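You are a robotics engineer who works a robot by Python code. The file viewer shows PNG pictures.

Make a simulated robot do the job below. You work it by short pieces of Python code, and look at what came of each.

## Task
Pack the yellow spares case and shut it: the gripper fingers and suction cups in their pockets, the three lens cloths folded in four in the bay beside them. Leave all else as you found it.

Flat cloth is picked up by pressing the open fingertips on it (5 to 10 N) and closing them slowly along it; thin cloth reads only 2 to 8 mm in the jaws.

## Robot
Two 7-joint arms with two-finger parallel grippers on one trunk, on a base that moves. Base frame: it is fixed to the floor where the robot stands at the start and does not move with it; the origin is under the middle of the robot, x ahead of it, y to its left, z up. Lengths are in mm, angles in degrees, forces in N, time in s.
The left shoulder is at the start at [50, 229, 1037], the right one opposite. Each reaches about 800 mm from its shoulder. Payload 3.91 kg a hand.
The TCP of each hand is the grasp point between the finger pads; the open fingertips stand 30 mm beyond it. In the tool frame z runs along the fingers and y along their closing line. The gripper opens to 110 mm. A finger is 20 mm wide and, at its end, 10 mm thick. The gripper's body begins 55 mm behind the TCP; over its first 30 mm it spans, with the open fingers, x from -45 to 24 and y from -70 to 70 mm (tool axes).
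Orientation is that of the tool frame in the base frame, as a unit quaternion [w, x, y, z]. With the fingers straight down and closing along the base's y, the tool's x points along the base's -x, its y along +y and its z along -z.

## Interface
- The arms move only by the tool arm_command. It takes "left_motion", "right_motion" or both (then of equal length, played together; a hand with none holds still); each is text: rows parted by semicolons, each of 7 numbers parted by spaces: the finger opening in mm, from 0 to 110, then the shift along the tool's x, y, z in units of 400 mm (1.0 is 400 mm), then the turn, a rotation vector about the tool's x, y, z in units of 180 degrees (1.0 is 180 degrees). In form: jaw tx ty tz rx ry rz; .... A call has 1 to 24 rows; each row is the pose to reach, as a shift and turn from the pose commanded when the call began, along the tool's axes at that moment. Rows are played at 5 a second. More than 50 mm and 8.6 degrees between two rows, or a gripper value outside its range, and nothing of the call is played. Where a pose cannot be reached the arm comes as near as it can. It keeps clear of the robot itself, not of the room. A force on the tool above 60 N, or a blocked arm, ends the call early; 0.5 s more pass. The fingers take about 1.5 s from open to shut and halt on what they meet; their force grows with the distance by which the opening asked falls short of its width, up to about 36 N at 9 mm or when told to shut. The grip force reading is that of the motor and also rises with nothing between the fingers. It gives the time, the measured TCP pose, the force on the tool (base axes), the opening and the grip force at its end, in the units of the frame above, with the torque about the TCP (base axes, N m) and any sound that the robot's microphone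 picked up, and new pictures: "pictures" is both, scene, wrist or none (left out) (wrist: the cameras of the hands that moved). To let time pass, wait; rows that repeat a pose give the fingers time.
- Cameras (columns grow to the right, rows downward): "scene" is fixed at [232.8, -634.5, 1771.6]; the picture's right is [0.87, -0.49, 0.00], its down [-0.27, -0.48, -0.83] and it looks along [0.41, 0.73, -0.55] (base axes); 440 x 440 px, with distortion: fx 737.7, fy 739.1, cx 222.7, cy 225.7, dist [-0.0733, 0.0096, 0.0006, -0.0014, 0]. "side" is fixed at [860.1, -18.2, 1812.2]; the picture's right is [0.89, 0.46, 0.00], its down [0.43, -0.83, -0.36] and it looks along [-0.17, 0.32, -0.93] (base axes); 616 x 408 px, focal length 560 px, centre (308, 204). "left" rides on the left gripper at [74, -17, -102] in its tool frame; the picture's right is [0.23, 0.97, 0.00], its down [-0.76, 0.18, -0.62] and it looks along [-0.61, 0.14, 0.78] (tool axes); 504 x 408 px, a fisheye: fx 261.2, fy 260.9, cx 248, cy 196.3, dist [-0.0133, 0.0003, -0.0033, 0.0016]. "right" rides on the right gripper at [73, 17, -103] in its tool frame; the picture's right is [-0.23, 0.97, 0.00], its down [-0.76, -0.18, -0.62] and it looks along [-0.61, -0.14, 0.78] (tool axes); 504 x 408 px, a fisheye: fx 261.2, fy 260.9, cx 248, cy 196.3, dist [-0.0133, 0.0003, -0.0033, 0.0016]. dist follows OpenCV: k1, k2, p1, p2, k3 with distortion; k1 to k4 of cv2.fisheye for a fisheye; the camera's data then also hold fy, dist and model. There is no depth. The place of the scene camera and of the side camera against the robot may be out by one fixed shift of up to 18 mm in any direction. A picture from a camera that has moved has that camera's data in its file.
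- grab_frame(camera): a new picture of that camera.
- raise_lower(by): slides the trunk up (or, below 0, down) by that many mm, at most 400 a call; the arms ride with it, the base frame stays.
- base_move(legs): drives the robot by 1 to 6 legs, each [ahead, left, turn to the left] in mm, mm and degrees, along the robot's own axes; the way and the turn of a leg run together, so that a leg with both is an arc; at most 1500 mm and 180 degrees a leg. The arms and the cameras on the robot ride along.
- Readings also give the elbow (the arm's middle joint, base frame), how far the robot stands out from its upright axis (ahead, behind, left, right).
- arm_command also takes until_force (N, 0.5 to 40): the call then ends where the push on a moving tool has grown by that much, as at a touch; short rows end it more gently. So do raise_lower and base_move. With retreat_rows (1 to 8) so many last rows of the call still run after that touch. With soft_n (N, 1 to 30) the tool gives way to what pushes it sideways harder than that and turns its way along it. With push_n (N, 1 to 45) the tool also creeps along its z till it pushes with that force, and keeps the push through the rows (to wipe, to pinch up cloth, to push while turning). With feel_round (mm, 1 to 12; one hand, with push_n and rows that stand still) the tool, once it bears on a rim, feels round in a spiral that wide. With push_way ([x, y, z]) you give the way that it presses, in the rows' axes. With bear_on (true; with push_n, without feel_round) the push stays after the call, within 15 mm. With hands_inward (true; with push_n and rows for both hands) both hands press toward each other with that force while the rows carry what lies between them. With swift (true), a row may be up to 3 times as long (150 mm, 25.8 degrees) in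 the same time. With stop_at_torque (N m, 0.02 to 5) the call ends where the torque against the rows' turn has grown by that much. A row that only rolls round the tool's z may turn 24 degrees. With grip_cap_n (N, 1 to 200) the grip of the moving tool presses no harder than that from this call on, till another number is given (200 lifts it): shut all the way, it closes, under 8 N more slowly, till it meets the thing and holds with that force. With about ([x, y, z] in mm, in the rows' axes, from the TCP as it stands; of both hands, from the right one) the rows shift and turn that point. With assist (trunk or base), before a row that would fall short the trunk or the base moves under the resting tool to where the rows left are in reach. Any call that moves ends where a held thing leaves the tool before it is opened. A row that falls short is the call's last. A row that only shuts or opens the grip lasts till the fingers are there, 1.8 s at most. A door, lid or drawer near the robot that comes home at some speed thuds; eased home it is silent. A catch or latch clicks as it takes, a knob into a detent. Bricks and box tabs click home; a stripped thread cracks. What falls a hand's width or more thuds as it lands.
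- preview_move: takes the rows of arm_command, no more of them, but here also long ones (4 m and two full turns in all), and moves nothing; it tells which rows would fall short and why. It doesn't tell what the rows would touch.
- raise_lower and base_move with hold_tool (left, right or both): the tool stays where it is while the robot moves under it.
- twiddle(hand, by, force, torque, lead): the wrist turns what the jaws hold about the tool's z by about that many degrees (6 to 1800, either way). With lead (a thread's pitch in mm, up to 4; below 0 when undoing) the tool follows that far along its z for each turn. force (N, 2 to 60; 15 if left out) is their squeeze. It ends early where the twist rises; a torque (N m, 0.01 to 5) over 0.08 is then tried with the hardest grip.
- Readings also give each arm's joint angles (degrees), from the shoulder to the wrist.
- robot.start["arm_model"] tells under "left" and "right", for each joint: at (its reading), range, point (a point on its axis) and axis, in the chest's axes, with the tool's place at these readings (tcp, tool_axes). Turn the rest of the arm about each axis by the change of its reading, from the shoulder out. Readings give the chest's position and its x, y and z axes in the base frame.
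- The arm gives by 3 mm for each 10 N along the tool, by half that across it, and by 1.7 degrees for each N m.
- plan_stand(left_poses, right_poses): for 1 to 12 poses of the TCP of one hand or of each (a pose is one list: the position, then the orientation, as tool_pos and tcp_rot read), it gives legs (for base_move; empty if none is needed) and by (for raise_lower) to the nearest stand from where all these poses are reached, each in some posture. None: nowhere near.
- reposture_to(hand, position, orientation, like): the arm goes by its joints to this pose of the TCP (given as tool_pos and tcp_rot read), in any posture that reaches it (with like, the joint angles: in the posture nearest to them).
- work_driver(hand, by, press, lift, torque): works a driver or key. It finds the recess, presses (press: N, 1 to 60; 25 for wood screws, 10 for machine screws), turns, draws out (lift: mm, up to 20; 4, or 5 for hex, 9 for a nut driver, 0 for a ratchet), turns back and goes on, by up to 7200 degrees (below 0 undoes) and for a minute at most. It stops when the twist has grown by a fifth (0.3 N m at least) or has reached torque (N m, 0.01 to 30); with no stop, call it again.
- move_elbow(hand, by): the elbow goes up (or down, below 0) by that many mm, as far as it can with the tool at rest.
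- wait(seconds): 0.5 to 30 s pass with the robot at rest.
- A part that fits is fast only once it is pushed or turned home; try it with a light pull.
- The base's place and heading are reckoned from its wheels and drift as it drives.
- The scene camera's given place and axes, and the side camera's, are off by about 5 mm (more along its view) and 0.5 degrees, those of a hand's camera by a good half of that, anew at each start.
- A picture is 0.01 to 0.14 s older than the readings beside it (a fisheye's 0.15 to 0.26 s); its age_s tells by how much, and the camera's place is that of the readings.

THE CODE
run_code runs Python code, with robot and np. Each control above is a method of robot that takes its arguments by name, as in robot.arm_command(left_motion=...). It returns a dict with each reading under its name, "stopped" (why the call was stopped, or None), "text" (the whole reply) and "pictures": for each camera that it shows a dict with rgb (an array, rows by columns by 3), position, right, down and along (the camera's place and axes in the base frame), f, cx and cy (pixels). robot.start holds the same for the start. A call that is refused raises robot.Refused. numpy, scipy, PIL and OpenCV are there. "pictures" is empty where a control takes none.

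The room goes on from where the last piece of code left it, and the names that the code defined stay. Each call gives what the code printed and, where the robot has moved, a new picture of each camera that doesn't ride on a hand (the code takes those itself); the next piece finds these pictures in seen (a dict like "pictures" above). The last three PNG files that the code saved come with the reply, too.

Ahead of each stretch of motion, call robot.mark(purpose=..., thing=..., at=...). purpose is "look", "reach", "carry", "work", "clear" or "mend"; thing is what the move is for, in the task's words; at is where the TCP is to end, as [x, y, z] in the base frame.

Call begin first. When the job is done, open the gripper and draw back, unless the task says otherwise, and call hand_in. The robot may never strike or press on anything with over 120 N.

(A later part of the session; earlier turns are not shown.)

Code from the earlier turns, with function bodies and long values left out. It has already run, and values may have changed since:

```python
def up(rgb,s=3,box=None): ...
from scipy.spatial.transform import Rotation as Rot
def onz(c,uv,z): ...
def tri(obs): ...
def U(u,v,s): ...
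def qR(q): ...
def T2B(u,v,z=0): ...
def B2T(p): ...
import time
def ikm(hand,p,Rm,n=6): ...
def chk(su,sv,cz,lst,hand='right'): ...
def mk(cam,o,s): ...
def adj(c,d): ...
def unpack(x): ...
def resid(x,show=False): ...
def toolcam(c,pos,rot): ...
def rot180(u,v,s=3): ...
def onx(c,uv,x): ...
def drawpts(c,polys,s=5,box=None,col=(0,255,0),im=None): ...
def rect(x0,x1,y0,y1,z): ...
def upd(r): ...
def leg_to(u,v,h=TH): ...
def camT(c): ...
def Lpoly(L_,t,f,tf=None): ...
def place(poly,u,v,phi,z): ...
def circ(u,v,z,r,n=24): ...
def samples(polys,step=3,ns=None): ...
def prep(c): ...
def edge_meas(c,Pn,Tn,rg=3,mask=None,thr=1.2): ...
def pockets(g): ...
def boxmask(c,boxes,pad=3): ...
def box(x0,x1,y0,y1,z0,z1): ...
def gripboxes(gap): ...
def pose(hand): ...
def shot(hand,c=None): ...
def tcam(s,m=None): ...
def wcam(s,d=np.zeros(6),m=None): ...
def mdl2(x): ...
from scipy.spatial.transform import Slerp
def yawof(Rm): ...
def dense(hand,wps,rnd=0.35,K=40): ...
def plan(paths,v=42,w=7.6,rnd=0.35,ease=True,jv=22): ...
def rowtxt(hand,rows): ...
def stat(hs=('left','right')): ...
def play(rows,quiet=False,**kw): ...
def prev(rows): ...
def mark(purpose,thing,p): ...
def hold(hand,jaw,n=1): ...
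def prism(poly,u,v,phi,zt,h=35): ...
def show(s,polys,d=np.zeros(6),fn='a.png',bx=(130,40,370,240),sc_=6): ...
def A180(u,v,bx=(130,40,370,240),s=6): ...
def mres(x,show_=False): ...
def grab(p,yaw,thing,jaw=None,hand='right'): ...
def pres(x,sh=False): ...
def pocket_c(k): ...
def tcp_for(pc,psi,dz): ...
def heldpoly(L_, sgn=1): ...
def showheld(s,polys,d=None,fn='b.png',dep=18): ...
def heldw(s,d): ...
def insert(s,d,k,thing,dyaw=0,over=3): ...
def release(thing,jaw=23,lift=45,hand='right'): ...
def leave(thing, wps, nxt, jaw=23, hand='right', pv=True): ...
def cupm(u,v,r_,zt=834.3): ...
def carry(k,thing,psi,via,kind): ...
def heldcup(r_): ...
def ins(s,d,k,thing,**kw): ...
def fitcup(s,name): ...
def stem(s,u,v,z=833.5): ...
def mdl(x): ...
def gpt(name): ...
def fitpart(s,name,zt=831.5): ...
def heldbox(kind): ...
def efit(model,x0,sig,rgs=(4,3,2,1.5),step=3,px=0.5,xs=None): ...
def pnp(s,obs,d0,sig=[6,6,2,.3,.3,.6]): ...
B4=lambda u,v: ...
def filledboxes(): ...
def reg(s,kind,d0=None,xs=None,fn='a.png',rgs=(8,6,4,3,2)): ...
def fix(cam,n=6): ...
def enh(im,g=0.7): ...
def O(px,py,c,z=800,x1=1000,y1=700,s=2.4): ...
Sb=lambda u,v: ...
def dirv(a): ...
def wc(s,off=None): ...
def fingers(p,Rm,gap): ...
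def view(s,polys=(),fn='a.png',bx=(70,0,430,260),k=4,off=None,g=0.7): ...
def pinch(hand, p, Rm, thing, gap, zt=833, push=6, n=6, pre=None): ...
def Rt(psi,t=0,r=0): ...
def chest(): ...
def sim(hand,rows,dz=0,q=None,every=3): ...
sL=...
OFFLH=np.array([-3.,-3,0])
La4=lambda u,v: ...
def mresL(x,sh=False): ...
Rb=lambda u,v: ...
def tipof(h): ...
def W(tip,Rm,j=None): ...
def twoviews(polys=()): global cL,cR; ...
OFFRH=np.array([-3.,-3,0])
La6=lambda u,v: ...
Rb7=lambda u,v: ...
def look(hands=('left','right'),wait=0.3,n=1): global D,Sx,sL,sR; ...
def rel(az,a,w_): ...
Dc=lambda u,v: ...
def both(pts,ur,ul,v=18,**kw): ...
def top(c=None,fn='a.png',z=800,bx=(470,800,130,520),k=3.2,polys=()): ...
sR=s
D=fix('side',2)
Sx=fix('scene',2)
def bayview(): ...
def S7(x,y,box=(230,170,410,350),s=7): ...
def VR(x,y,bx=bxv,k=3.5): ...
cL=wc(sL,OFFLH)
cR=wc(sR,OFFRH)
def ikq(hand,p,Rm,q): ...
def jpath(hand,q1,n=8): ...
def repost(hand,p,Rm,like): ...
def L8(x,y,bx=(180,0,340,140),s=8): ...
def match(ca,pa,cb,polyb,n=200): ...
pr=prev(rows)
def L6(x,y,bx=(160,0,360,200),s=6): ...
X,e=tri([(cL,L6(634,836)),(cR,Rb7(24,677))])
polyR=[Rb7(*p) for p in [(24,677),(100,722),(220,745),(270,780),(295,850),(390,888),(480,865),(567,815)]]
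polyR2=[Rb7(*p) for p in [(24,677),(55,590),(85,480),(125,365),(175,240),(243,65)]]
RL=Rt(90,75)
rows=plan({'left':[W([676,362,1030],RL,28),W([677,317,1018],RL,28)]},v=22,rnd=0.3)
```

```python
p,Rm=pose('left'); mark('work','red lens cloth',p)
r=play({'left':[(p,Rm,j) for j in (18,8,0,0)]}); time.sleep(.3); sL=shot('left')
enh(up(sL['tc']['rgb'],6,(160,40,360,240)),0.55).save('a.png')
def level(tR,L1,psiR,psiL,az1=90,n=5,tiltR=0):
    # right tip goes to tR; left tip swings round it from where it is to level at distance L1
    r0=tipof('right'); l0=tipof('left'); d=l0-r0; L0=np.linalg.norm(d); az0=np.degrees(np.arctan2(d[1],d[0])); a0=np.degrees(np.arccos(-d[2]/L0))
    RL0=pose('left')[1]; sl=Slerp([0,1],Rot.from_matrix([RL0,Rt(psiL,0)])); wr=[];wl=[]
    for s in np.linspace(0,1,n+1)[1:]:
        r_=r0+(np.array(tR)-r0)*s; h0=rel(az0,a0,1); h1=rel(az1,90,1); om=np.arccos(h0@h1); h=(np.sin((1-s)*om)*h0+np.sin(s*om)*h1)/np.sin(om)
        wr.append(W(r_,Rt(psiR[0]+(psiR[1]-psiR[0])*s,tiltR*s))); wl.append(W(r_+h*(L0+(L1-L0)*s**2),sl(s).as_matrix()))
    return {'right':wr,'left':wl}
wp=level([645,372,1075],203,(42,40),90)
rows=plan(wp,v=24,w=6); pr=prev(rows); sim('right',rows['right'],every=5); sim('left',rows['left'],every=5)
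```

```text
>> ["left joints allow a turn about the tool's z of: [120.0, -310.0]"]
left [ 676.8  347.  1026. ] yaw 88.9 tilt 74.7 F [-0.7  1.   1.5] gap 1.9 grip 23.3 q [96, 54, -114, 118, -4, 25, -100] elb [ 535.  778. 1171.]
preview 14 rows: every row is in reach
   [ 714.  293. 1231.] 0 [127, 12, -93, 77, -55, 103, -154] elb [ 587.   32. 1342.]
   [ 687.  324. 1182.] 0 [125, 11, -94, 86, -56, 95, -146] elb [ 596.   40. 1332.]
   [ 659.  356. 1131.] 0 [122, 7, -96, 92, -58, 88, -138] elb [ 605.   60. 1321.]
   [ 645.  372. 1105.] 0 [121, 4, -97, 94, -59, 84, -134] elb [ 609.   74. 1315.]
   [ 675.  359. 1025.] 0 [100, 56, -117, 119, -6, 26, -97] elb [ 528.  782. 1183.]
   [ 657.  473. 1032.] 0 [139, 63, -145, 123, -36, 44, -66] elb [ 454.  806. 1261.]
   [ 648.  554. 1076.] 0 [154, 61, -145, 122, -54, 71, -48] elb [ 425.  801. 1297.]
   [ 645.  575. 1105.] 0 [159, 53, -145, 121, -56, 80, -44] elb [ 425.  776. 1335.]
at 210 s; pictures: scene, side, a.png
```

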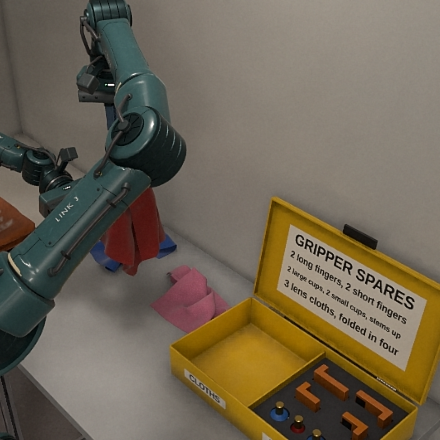

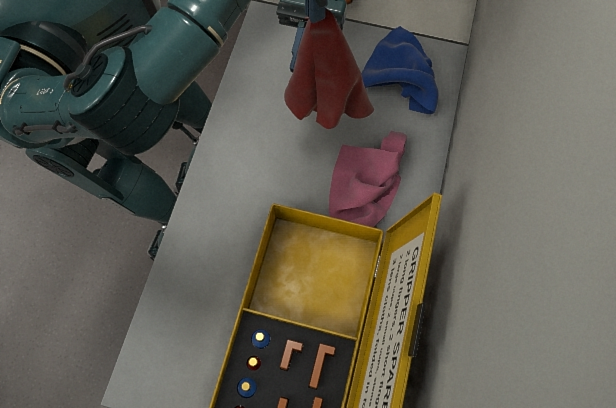

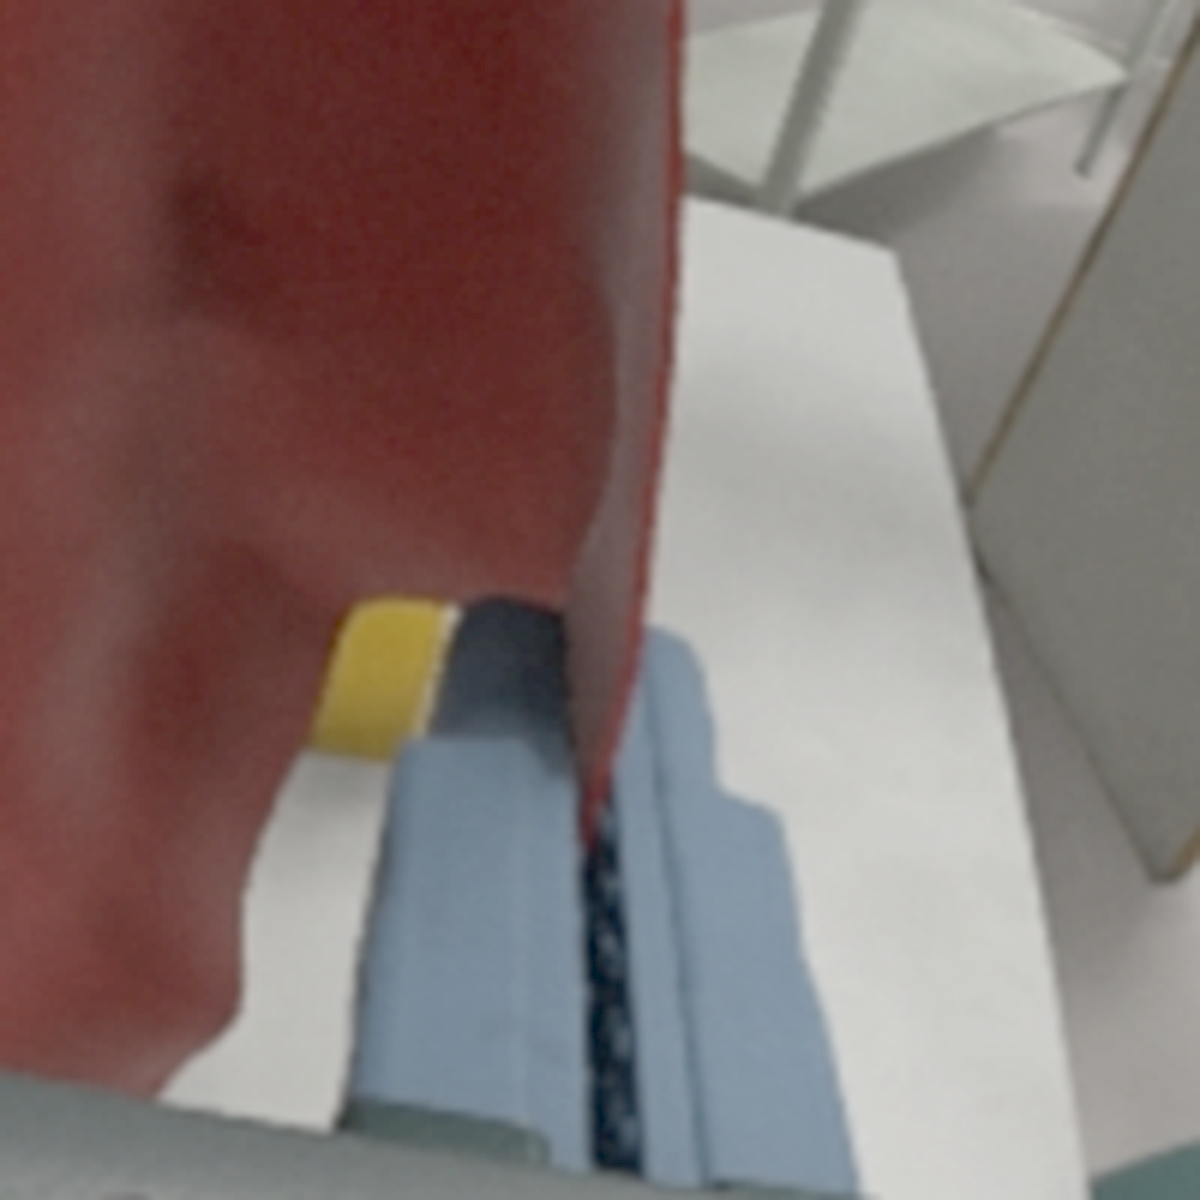

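```python
wp=level([660,352,1075],203,(42,62),90)
rows=plan(wp,v=24,w=6); pr=prev(rows)
if 'every row' in pr['text']:
    mark('work','red lens cloth',[660,352,1105])
    r=play(rows); look(wait=1.5)
    view(sR,fn='b.png',off=OFFRH,bx=(60,0,440,300),k=3); view(sL,fn='c.png',off=OFFLH,bx=(60,0,440,300),k=3); enh(up(D['rgb'],6,(200,0,400,170)),0.6).save('a.png')
```

```text
preview 14 rows: every row is in reach
  >> ["left joints allow a turn about the tool's z of: [140.0, -210.0]", "right joints allow a turn about the tool's z of: [290.0, -20.0]"]
right [ 659.4  351.6 1105. ] yaw 62.1 tilt 0.3 F [-0.1  0.1 -0.2] gap 1.7 grip 34.6 q [118, 8, -95, 95, -63, 87, -157] elb [ 616.   54. 1302.]
left [ 660.   554.8 1104.2] yaw 90.0 tilt 0.1 F [-0.2 -0.3 -0.1] gap 1.9 grip 22.6 q [141, 56, -123, 118, -62, 88, -37] elb [ 466.  786. 1294.]
at 215 s; pictures: scene, side, b.png, c.png, a.png
```

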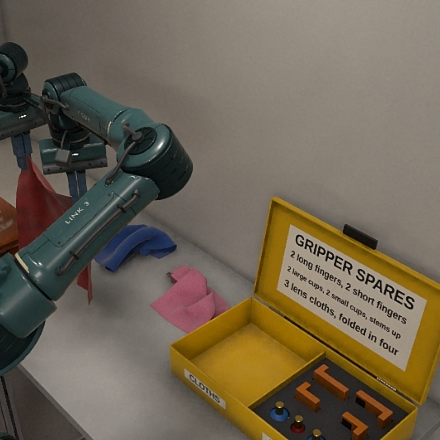

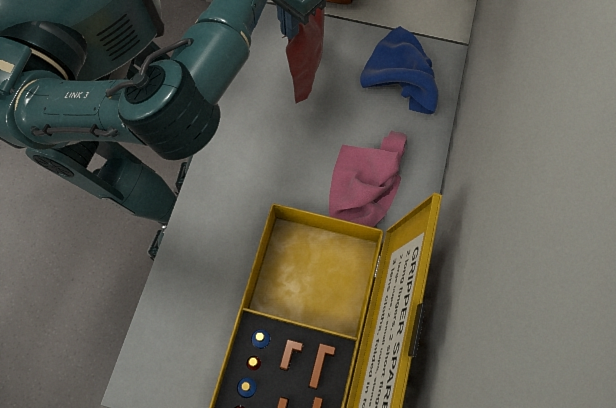

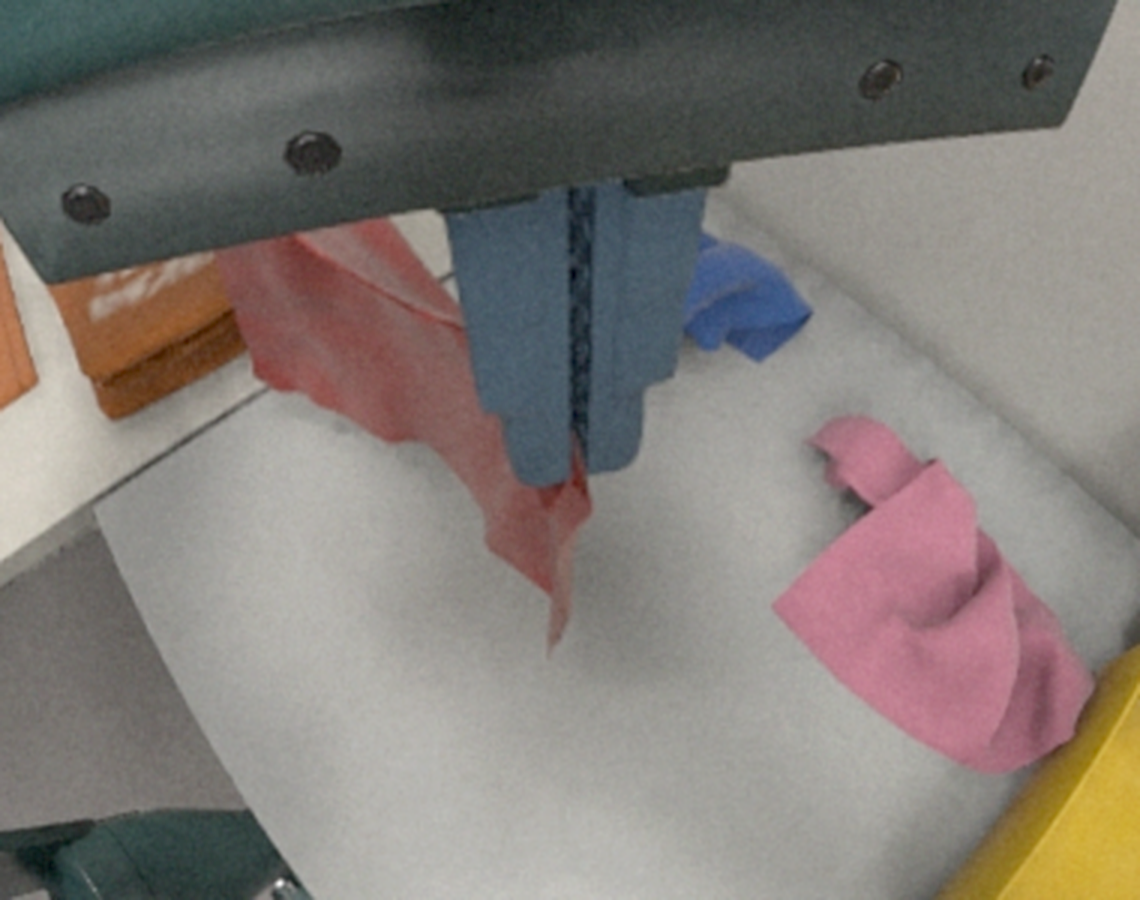

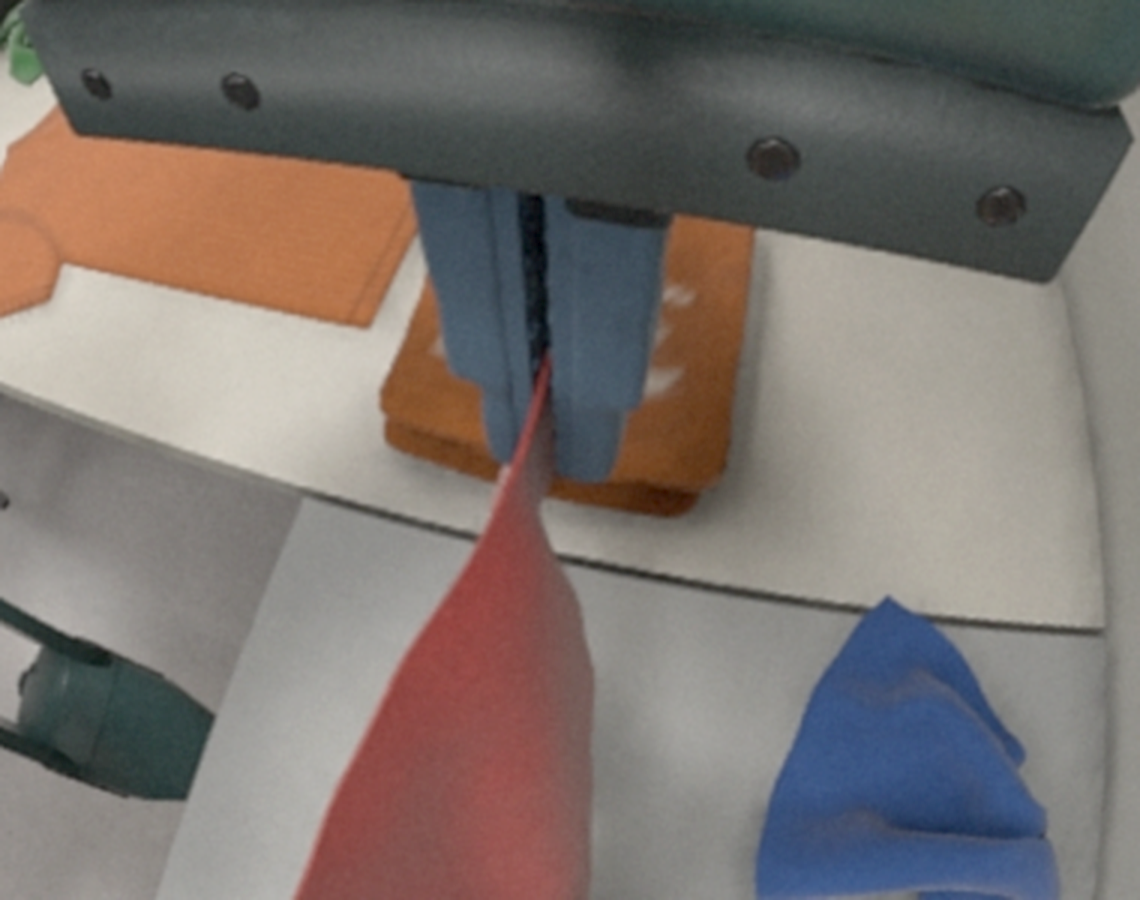

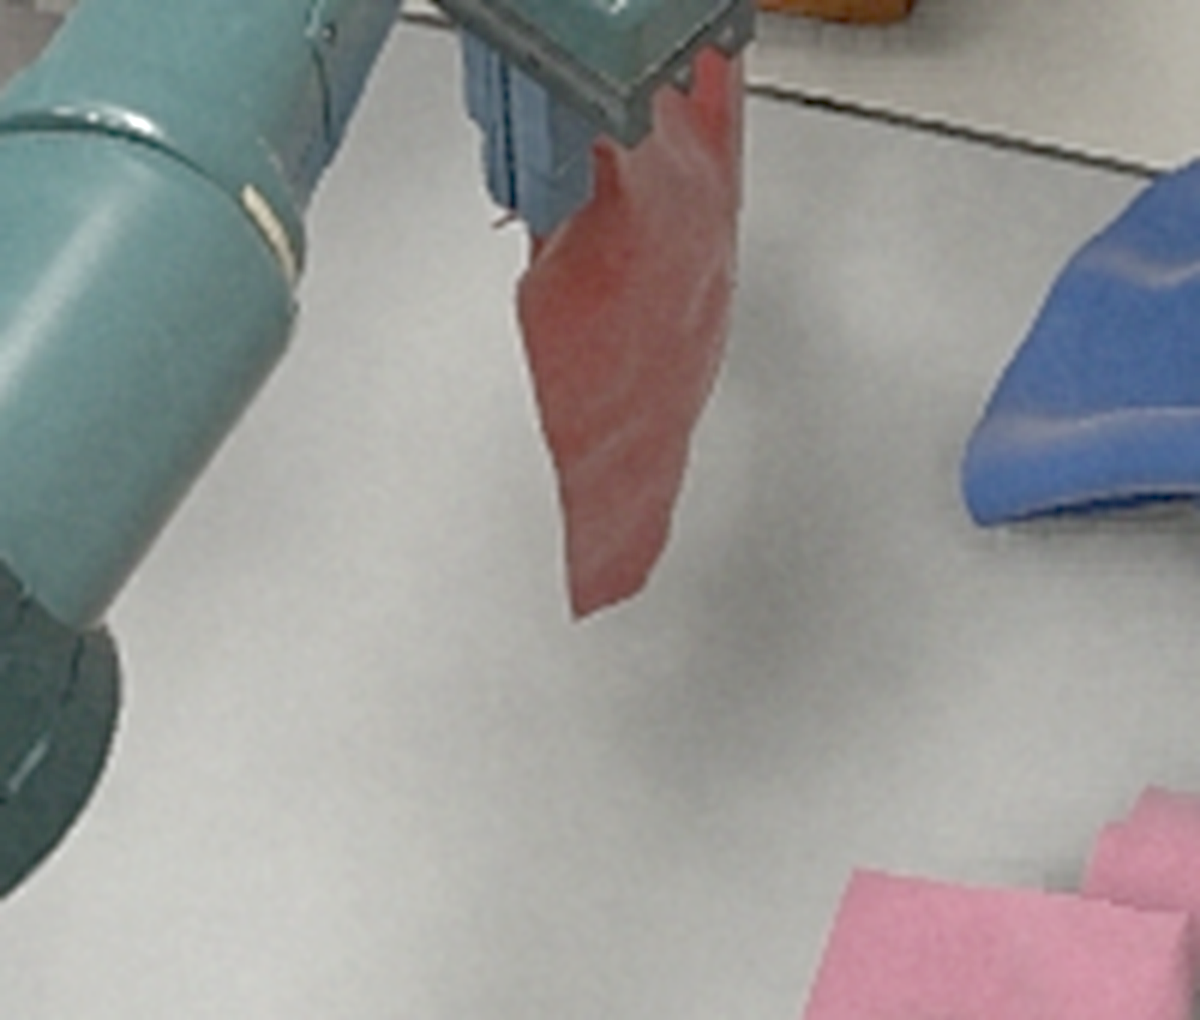

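```python
cL=wc(sL,OFFLH); cR=wc(sR,OFFRH); bx3=(60,0,440,300)
R3=lambda x,y:A180(x,y,bx3,3); S6=lambda x,y,bx=(200,0):U(x,y,6)+np.array(bx)
X,e=tri([(cR,R3(551,657)),(D,S6(576,621))]); print('corner R',X.round(),e)
pl=[R3(*p) for p in [(551,657),(570,600),(578,530),(591,510)]]
for p in [(568,540),(556,465),(535,390),(519,300)]: print(p,match(D,S6(*p),cR,pl))
for p in [(551,657),(551,595),(487,545),(470,490),(440,452),(390,441),(300,393),(258,378)]: print(p,onz(cR,R3(*p),X[2]).round())
enh(up(Sx['rgb'],5,(0,90,200,330)),0.55).save('a.png'); enh(up(sR['tc']['rgb'],7,(220,60,380,240)),0.55).rotate(180).save('b.png'); enh(up(sL['tc']['rgb'],2.5),0.55).save('c.png')
```

```text
corner R [658. 368. 824.] [[0.3, -1.5], [1.0, -0.5]]
(568, 540) (array([657., 360., 883.]), np.float64(0.1), np.float64(0.2))
(556, 465) (array([656., 354., 935.]), np.float64(0.1), np.float64(0.56))
(535, 390) (array([653., 346., 983.]), np.float64(0.0), np.float64(0.9))
(519, 300) (array([ 651.,  341., 1032.]), np.float64(0.0), np.float64(1.52))
(551, 657) [660. 369. 824.]
(551, 595) [681. 394. 824.]
(487, 545) [674. 437. 824.]
(470, 490) [686. 468. 824.]
(440, 452) [688. 498. 824.]
(390, 441) [670. 522. 824.]
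(300, 393) [644. 585. 824.]
(258, 378) [627. 613. 824.]
at 215 s; pictures: a.png, b.png, c.png
```

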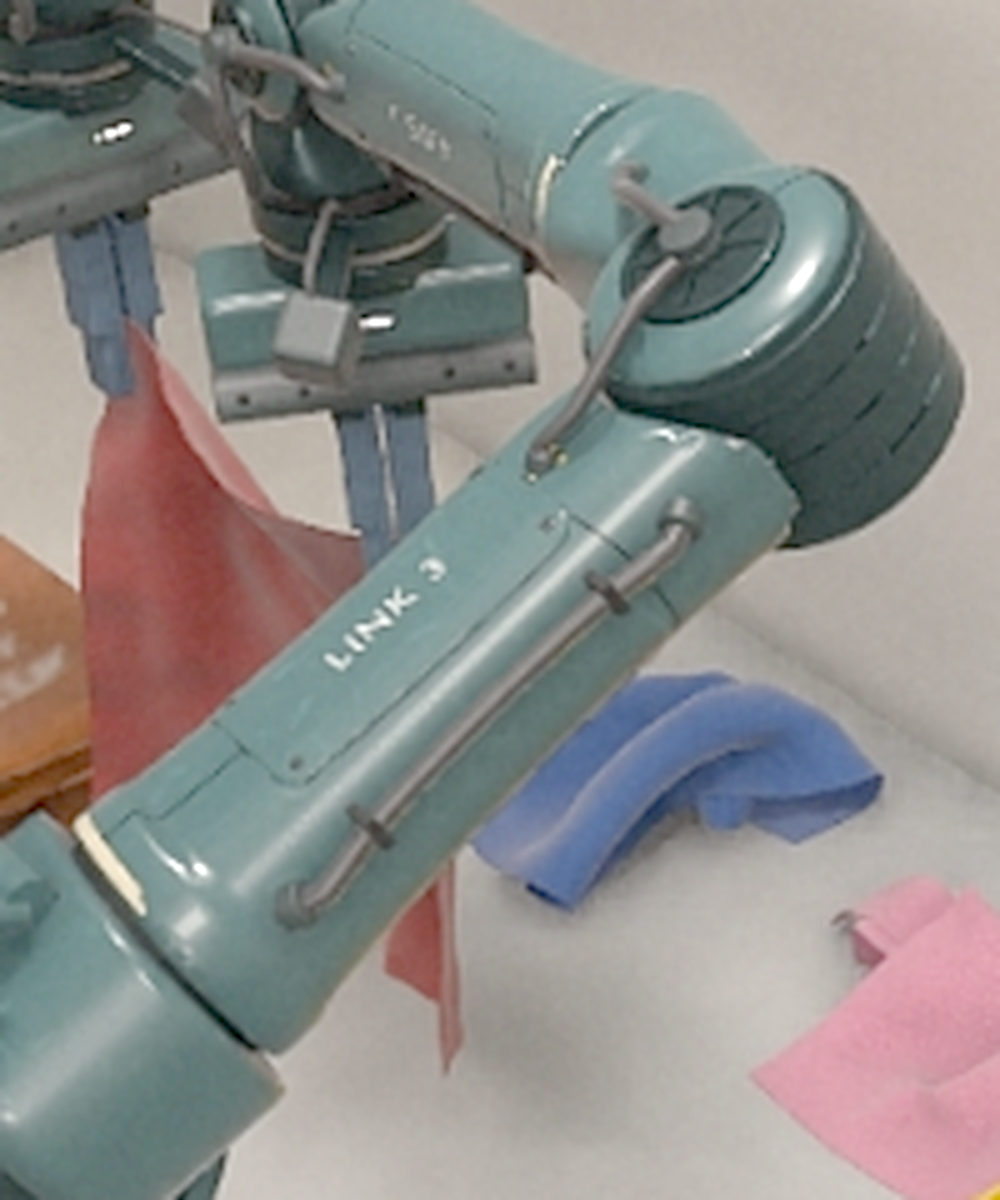

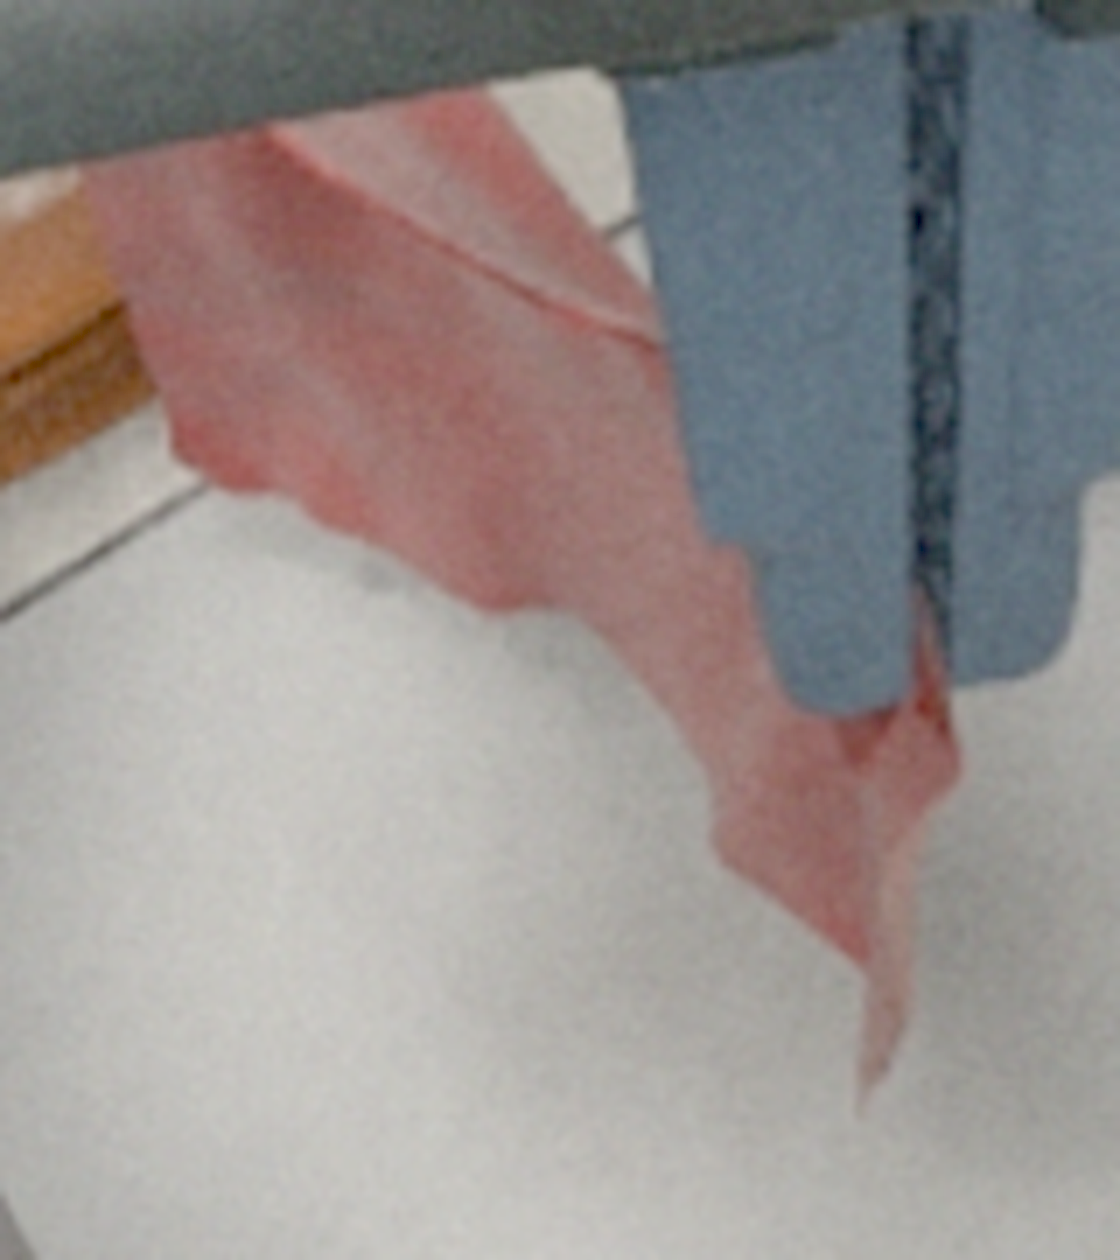

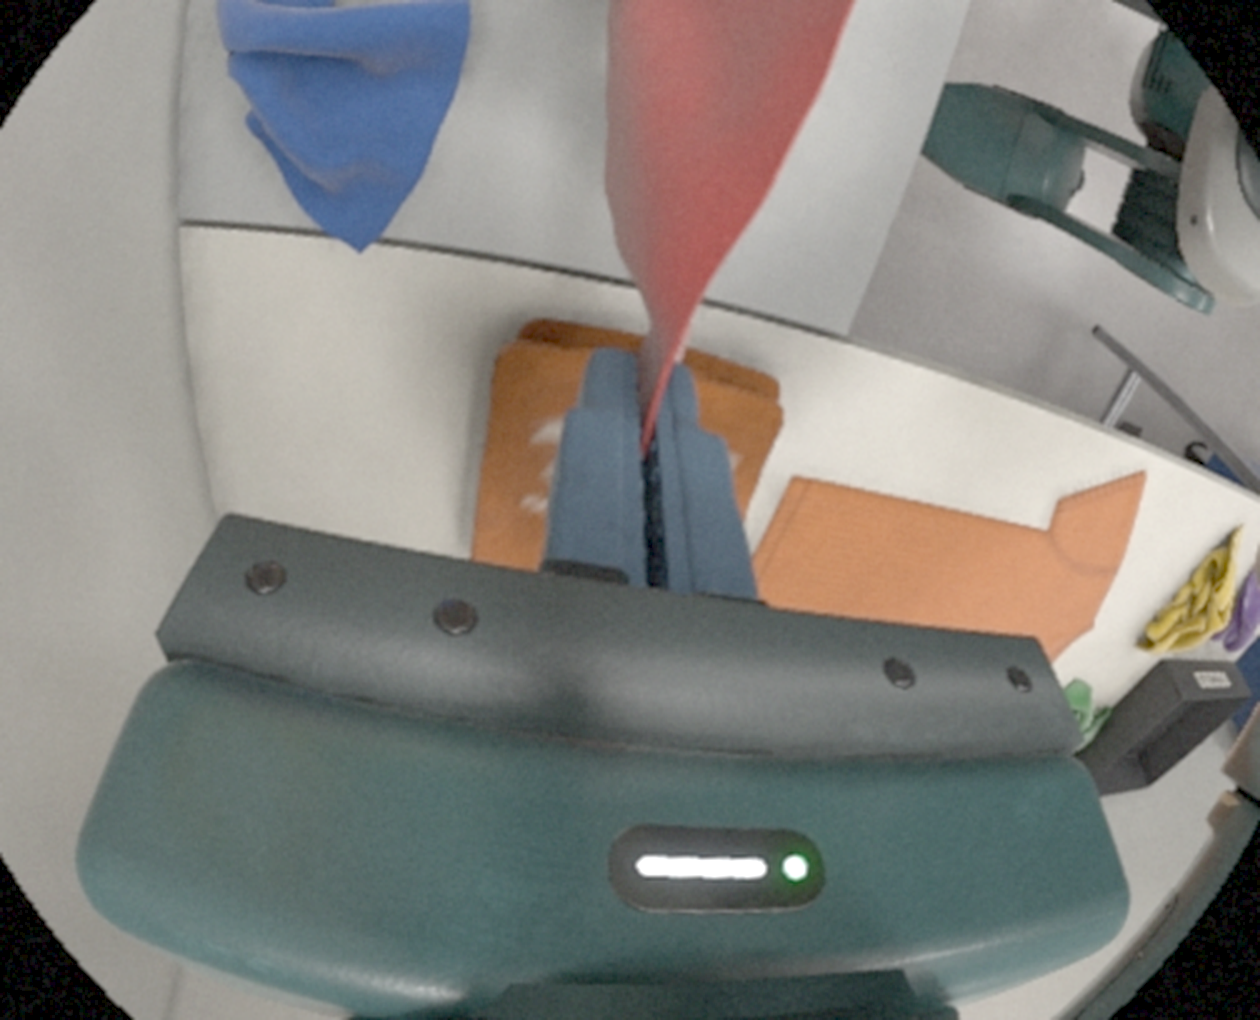

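```python
RR_=Rt(62,0); RL_=Rt(90,0)
def bothv(pts,vr,vl,dz=0,v=18,**kw):
    return plan({'right':[W([a,vr,z+dz],RR_) for a,z in pts],'left':[W([a,vl,z],RL_) for a,z in pts]},v=v,**kw)
rows=bothv([(600,1066),(562,1048),(584,1018),(624,992),(722,893)],346,561,dz=17,v=18,rnd=0.3)
pr=prev(rows); sim('left',rows['left'],every=3); sim('right',rows['right'],every=4)
```

```text
preview 19 rows: every row is in reach
   [ 651.  556. 1103.] 0 [141, 58, -123, 120, -62, 88, -36] elb [ 461.  789. 1291.]
   [ 599.  561. 1094.] 0 [146, 65, -123, 131, -62, 91, -31] elb [ 431.  810. 1272.]
   [ 573.  561. 1063.] 0 [145, 69, -126, 139, -66, 89, -27] elb [ 421.  821. 1252.]
   [ 614.  561. 1029.] 0 [137, 65, -129, 133, -73, 82, -30] elb [ 449.  810. 1257.]
   [653. 561. 993.] 0 [130, 60, -131, 126, -77, 75, -33] elb [ 480.  796. 1256.]
   [691. 561. 955.] 0 [122, 54, -132, 117, -80, 69, -35] elb [ 512.  779. 1249.]
   [722. 561. 923.] 0 [116, 50, -132, 110, -81, 65, -38] elb [ 537.  763. 1238.]
   [ 651.  351. 1106.] 0 [119, 9, -95, 97, -62, 87, -156] elb [ 614.   52. 1304.]
   [ 582.  346. 1105.] 0 [122, 9, -92, 109, -59, 83, -144] elb [ 605.   47. 1319.]
   [ 599.  346. 1055.] 0 [117, 9, -97, 110, -65, 79, -145] elb [ 618.   50. 1297.]
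   [ 653.  346. 1010.] 0 [111, 8, -103, 103, -71, 76, -152] elb [ 632.   53. 1265.]
   [703. 346. 959.] 0 [105, 6, -108, 93, -76, 73, -160] elb [ 643.   63. 1230.]
   [722. 346. 940.] 0 [102, 5, -110, 88, -77, 72, -163] elb [ 647.   68. 1216.]
at 215 s; pictures: scene, side
```

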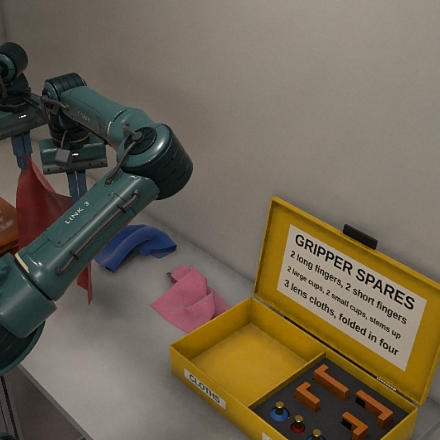

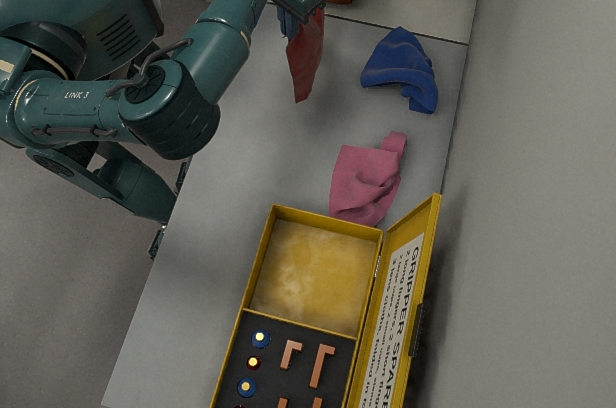

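```python
mark('work','red lens cloth',[722,346,940])
r=play(rows); look(wait=0.5)
cL=wc(sL,OFFLH); cR=wc(sR,OFFRH)
top(cR,'a.png',bx=(500,800,280,640),k=3.2); top(cL,'b.png',bx=(500,800,280,640),k=3.2); enh(up(D['rgb'],6,(200,0,400,170)),0.6).save('c.png')
```

```text
>> ["left joints allow a turn about the tool's z of: [130.0, -210.0]", "right joints allow a turn about the tool's z of: [360.0, -10.0]"]
right [721.7 345.9 940.3] yaw 62.1 tilt 0.4 F [-0.3  0.4 -0.1] gap 1.7 grip 34.7 q [102, 6, -109, 88, -76, 73, -164] elb [ 646.   67. 1215.]
left [722.  560.4 922.2] yaw 89.9 tilt 0.4 F [-0.2 -0.5  0. ] gap 1.9 grip 22.8 q [112, 52, -126, 110, -83, 68, -38] elb [ 535.  770. 1222.]
at 220 s; pictures: scene, side, a.png, b.png, c.png
```

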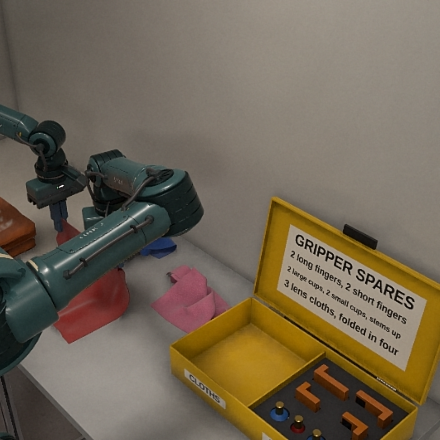

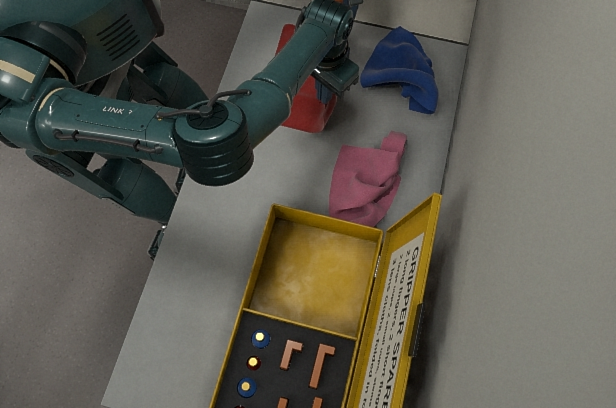

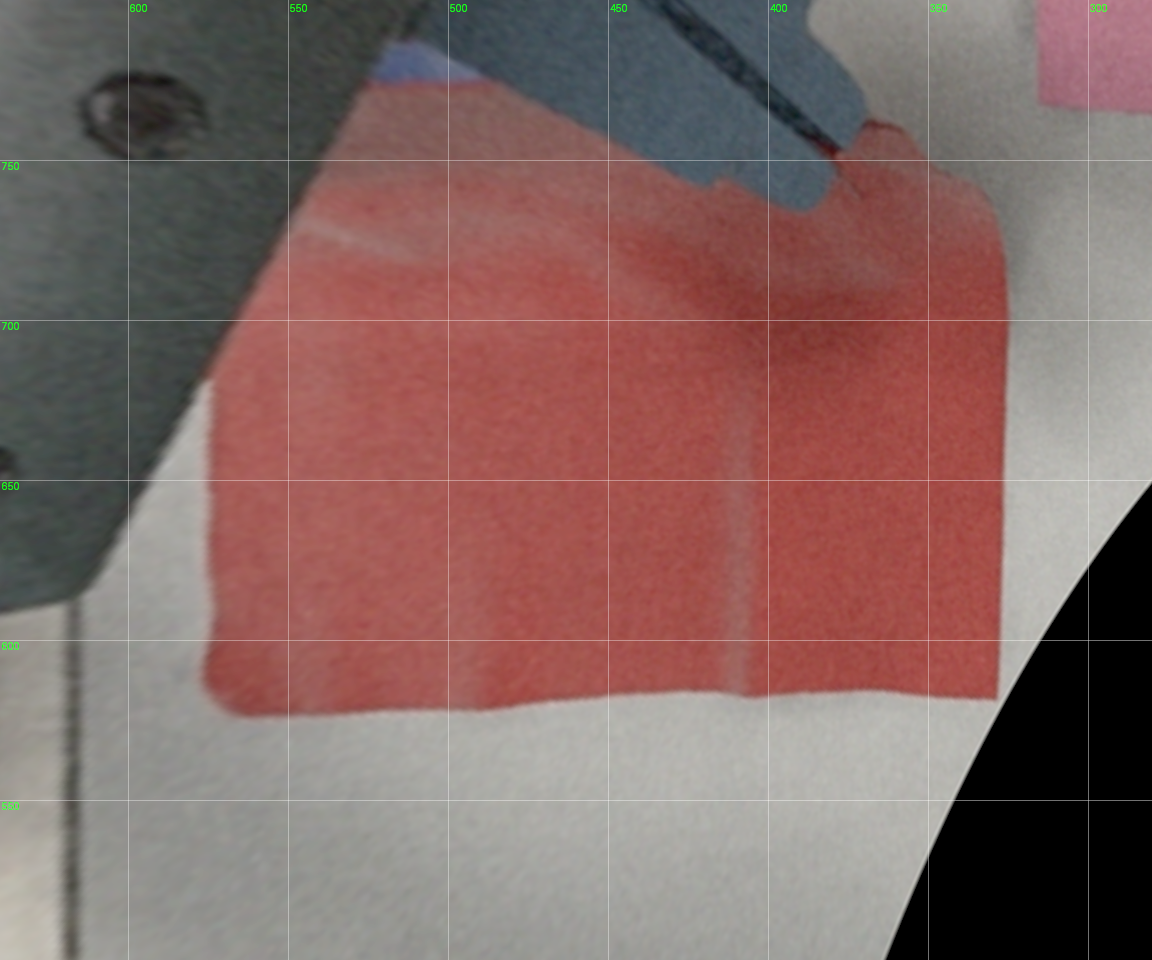

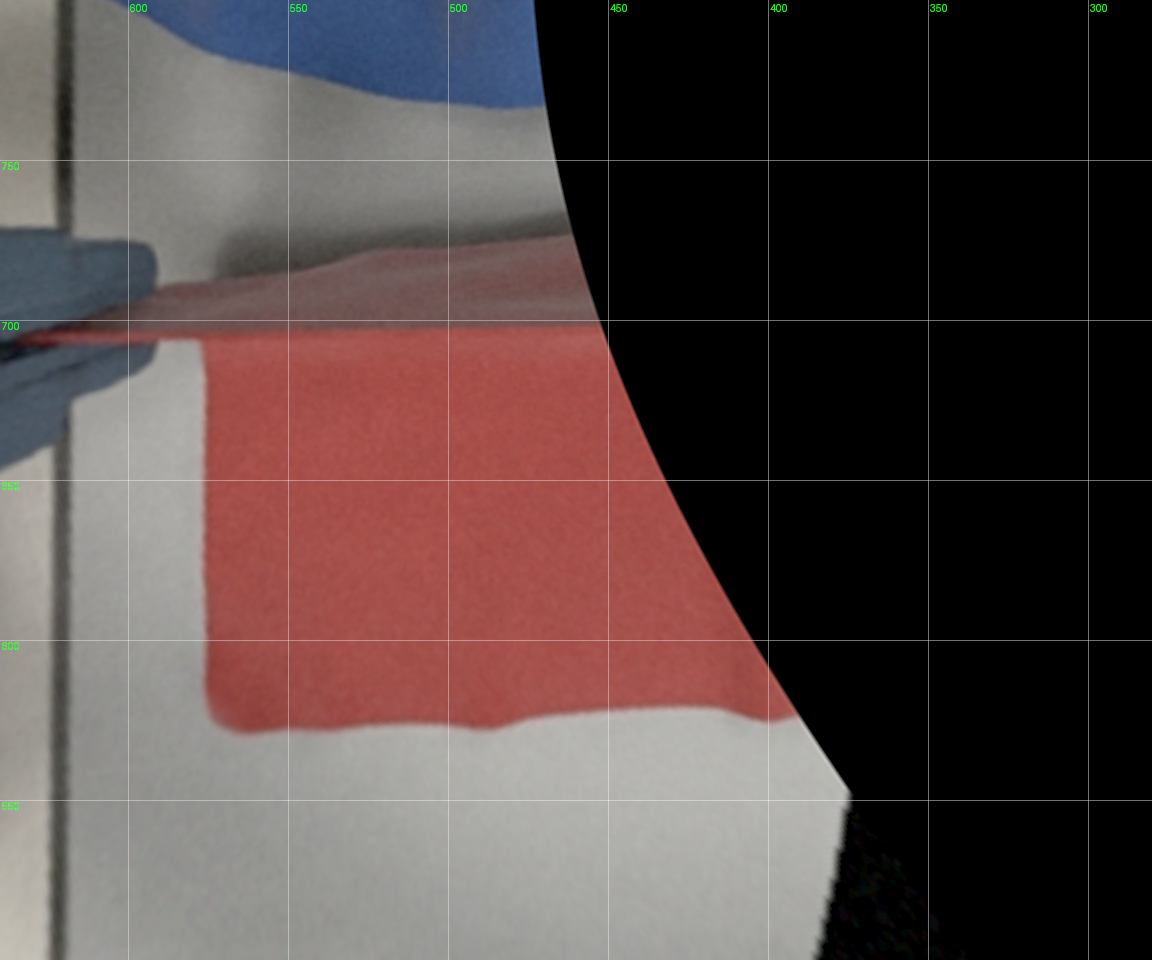

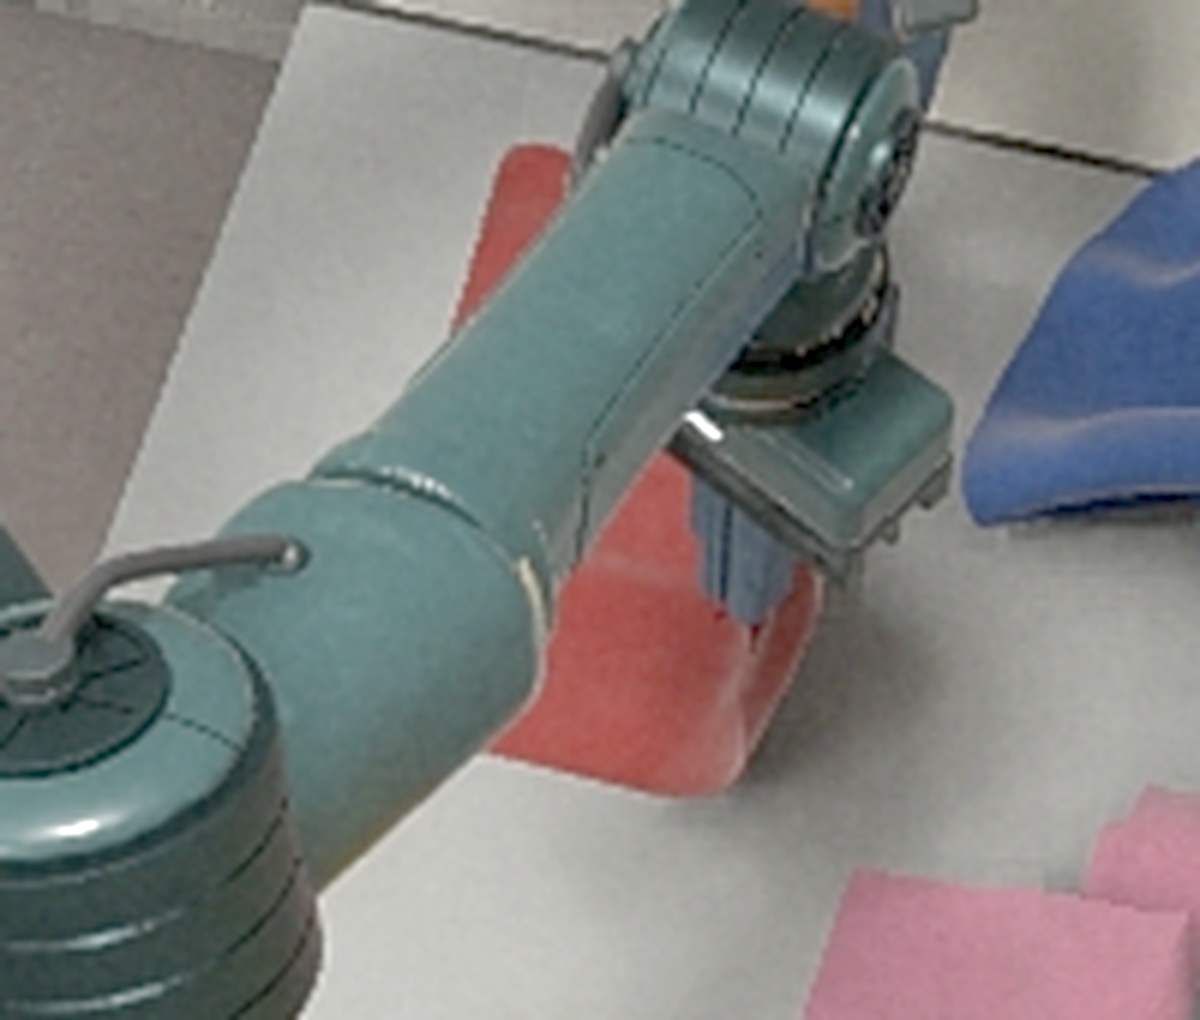

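```python
wr=[W([a,346.5,z],RR_) for a,z in [(668,903),(620,868),(596,830),(593,809)]]
wl=[W([a,562,z],RL_) for a,z in [(673,888),(627,857),(605,826),(603,809)]]
rows=plan({'right':wr,'left':wl},v=18); pr=prev(rows)
if 'every row' in pr['text']:
    mark('work','red lens cloth',[593,346.5,839])
    r=play(rows); look(wait=0.3)
    cL=wc(sL,OFFLH); cR=wc(sR,OFFRH)
    view(sR,fn='a.png',off=OFFRH,bx=(60,0,440,300),k=3); view(sL,fn='b.png',off=OFFLH,bx=(60,0,440,300),k=3); enh(up(D['rgb'],6,(200,0,400,170)),0.6).save('c.png')
```

```text
preview 11 rows: every row is in reach
  >> ["left joints allow a turn about the tool's z of: [150.0, -190.0]", "right joints allow a turn about the tool's z of: [310.0, -30.0]"]
right [593.  346.9 838.4] yaw 62.1 tilt 0.1 F [-0.2  1.9  0.1] gap 1.7 grip 34.9 q [95, 1, -119, 108, -94, 61, -135] elb [ 651.   92. 1176.]
left [602.5 563.1 839.4] yaw 89.9 tilt 0.2 F [-0.1 -1.9 -0.2] gap 1.9 grip 22.8 q [95, 64, -125, 130, -109, 66, -21] elb [ 489.  809. 1159.]
at 223 s; pictures: scene, side, a.png, b.png, c.png
```

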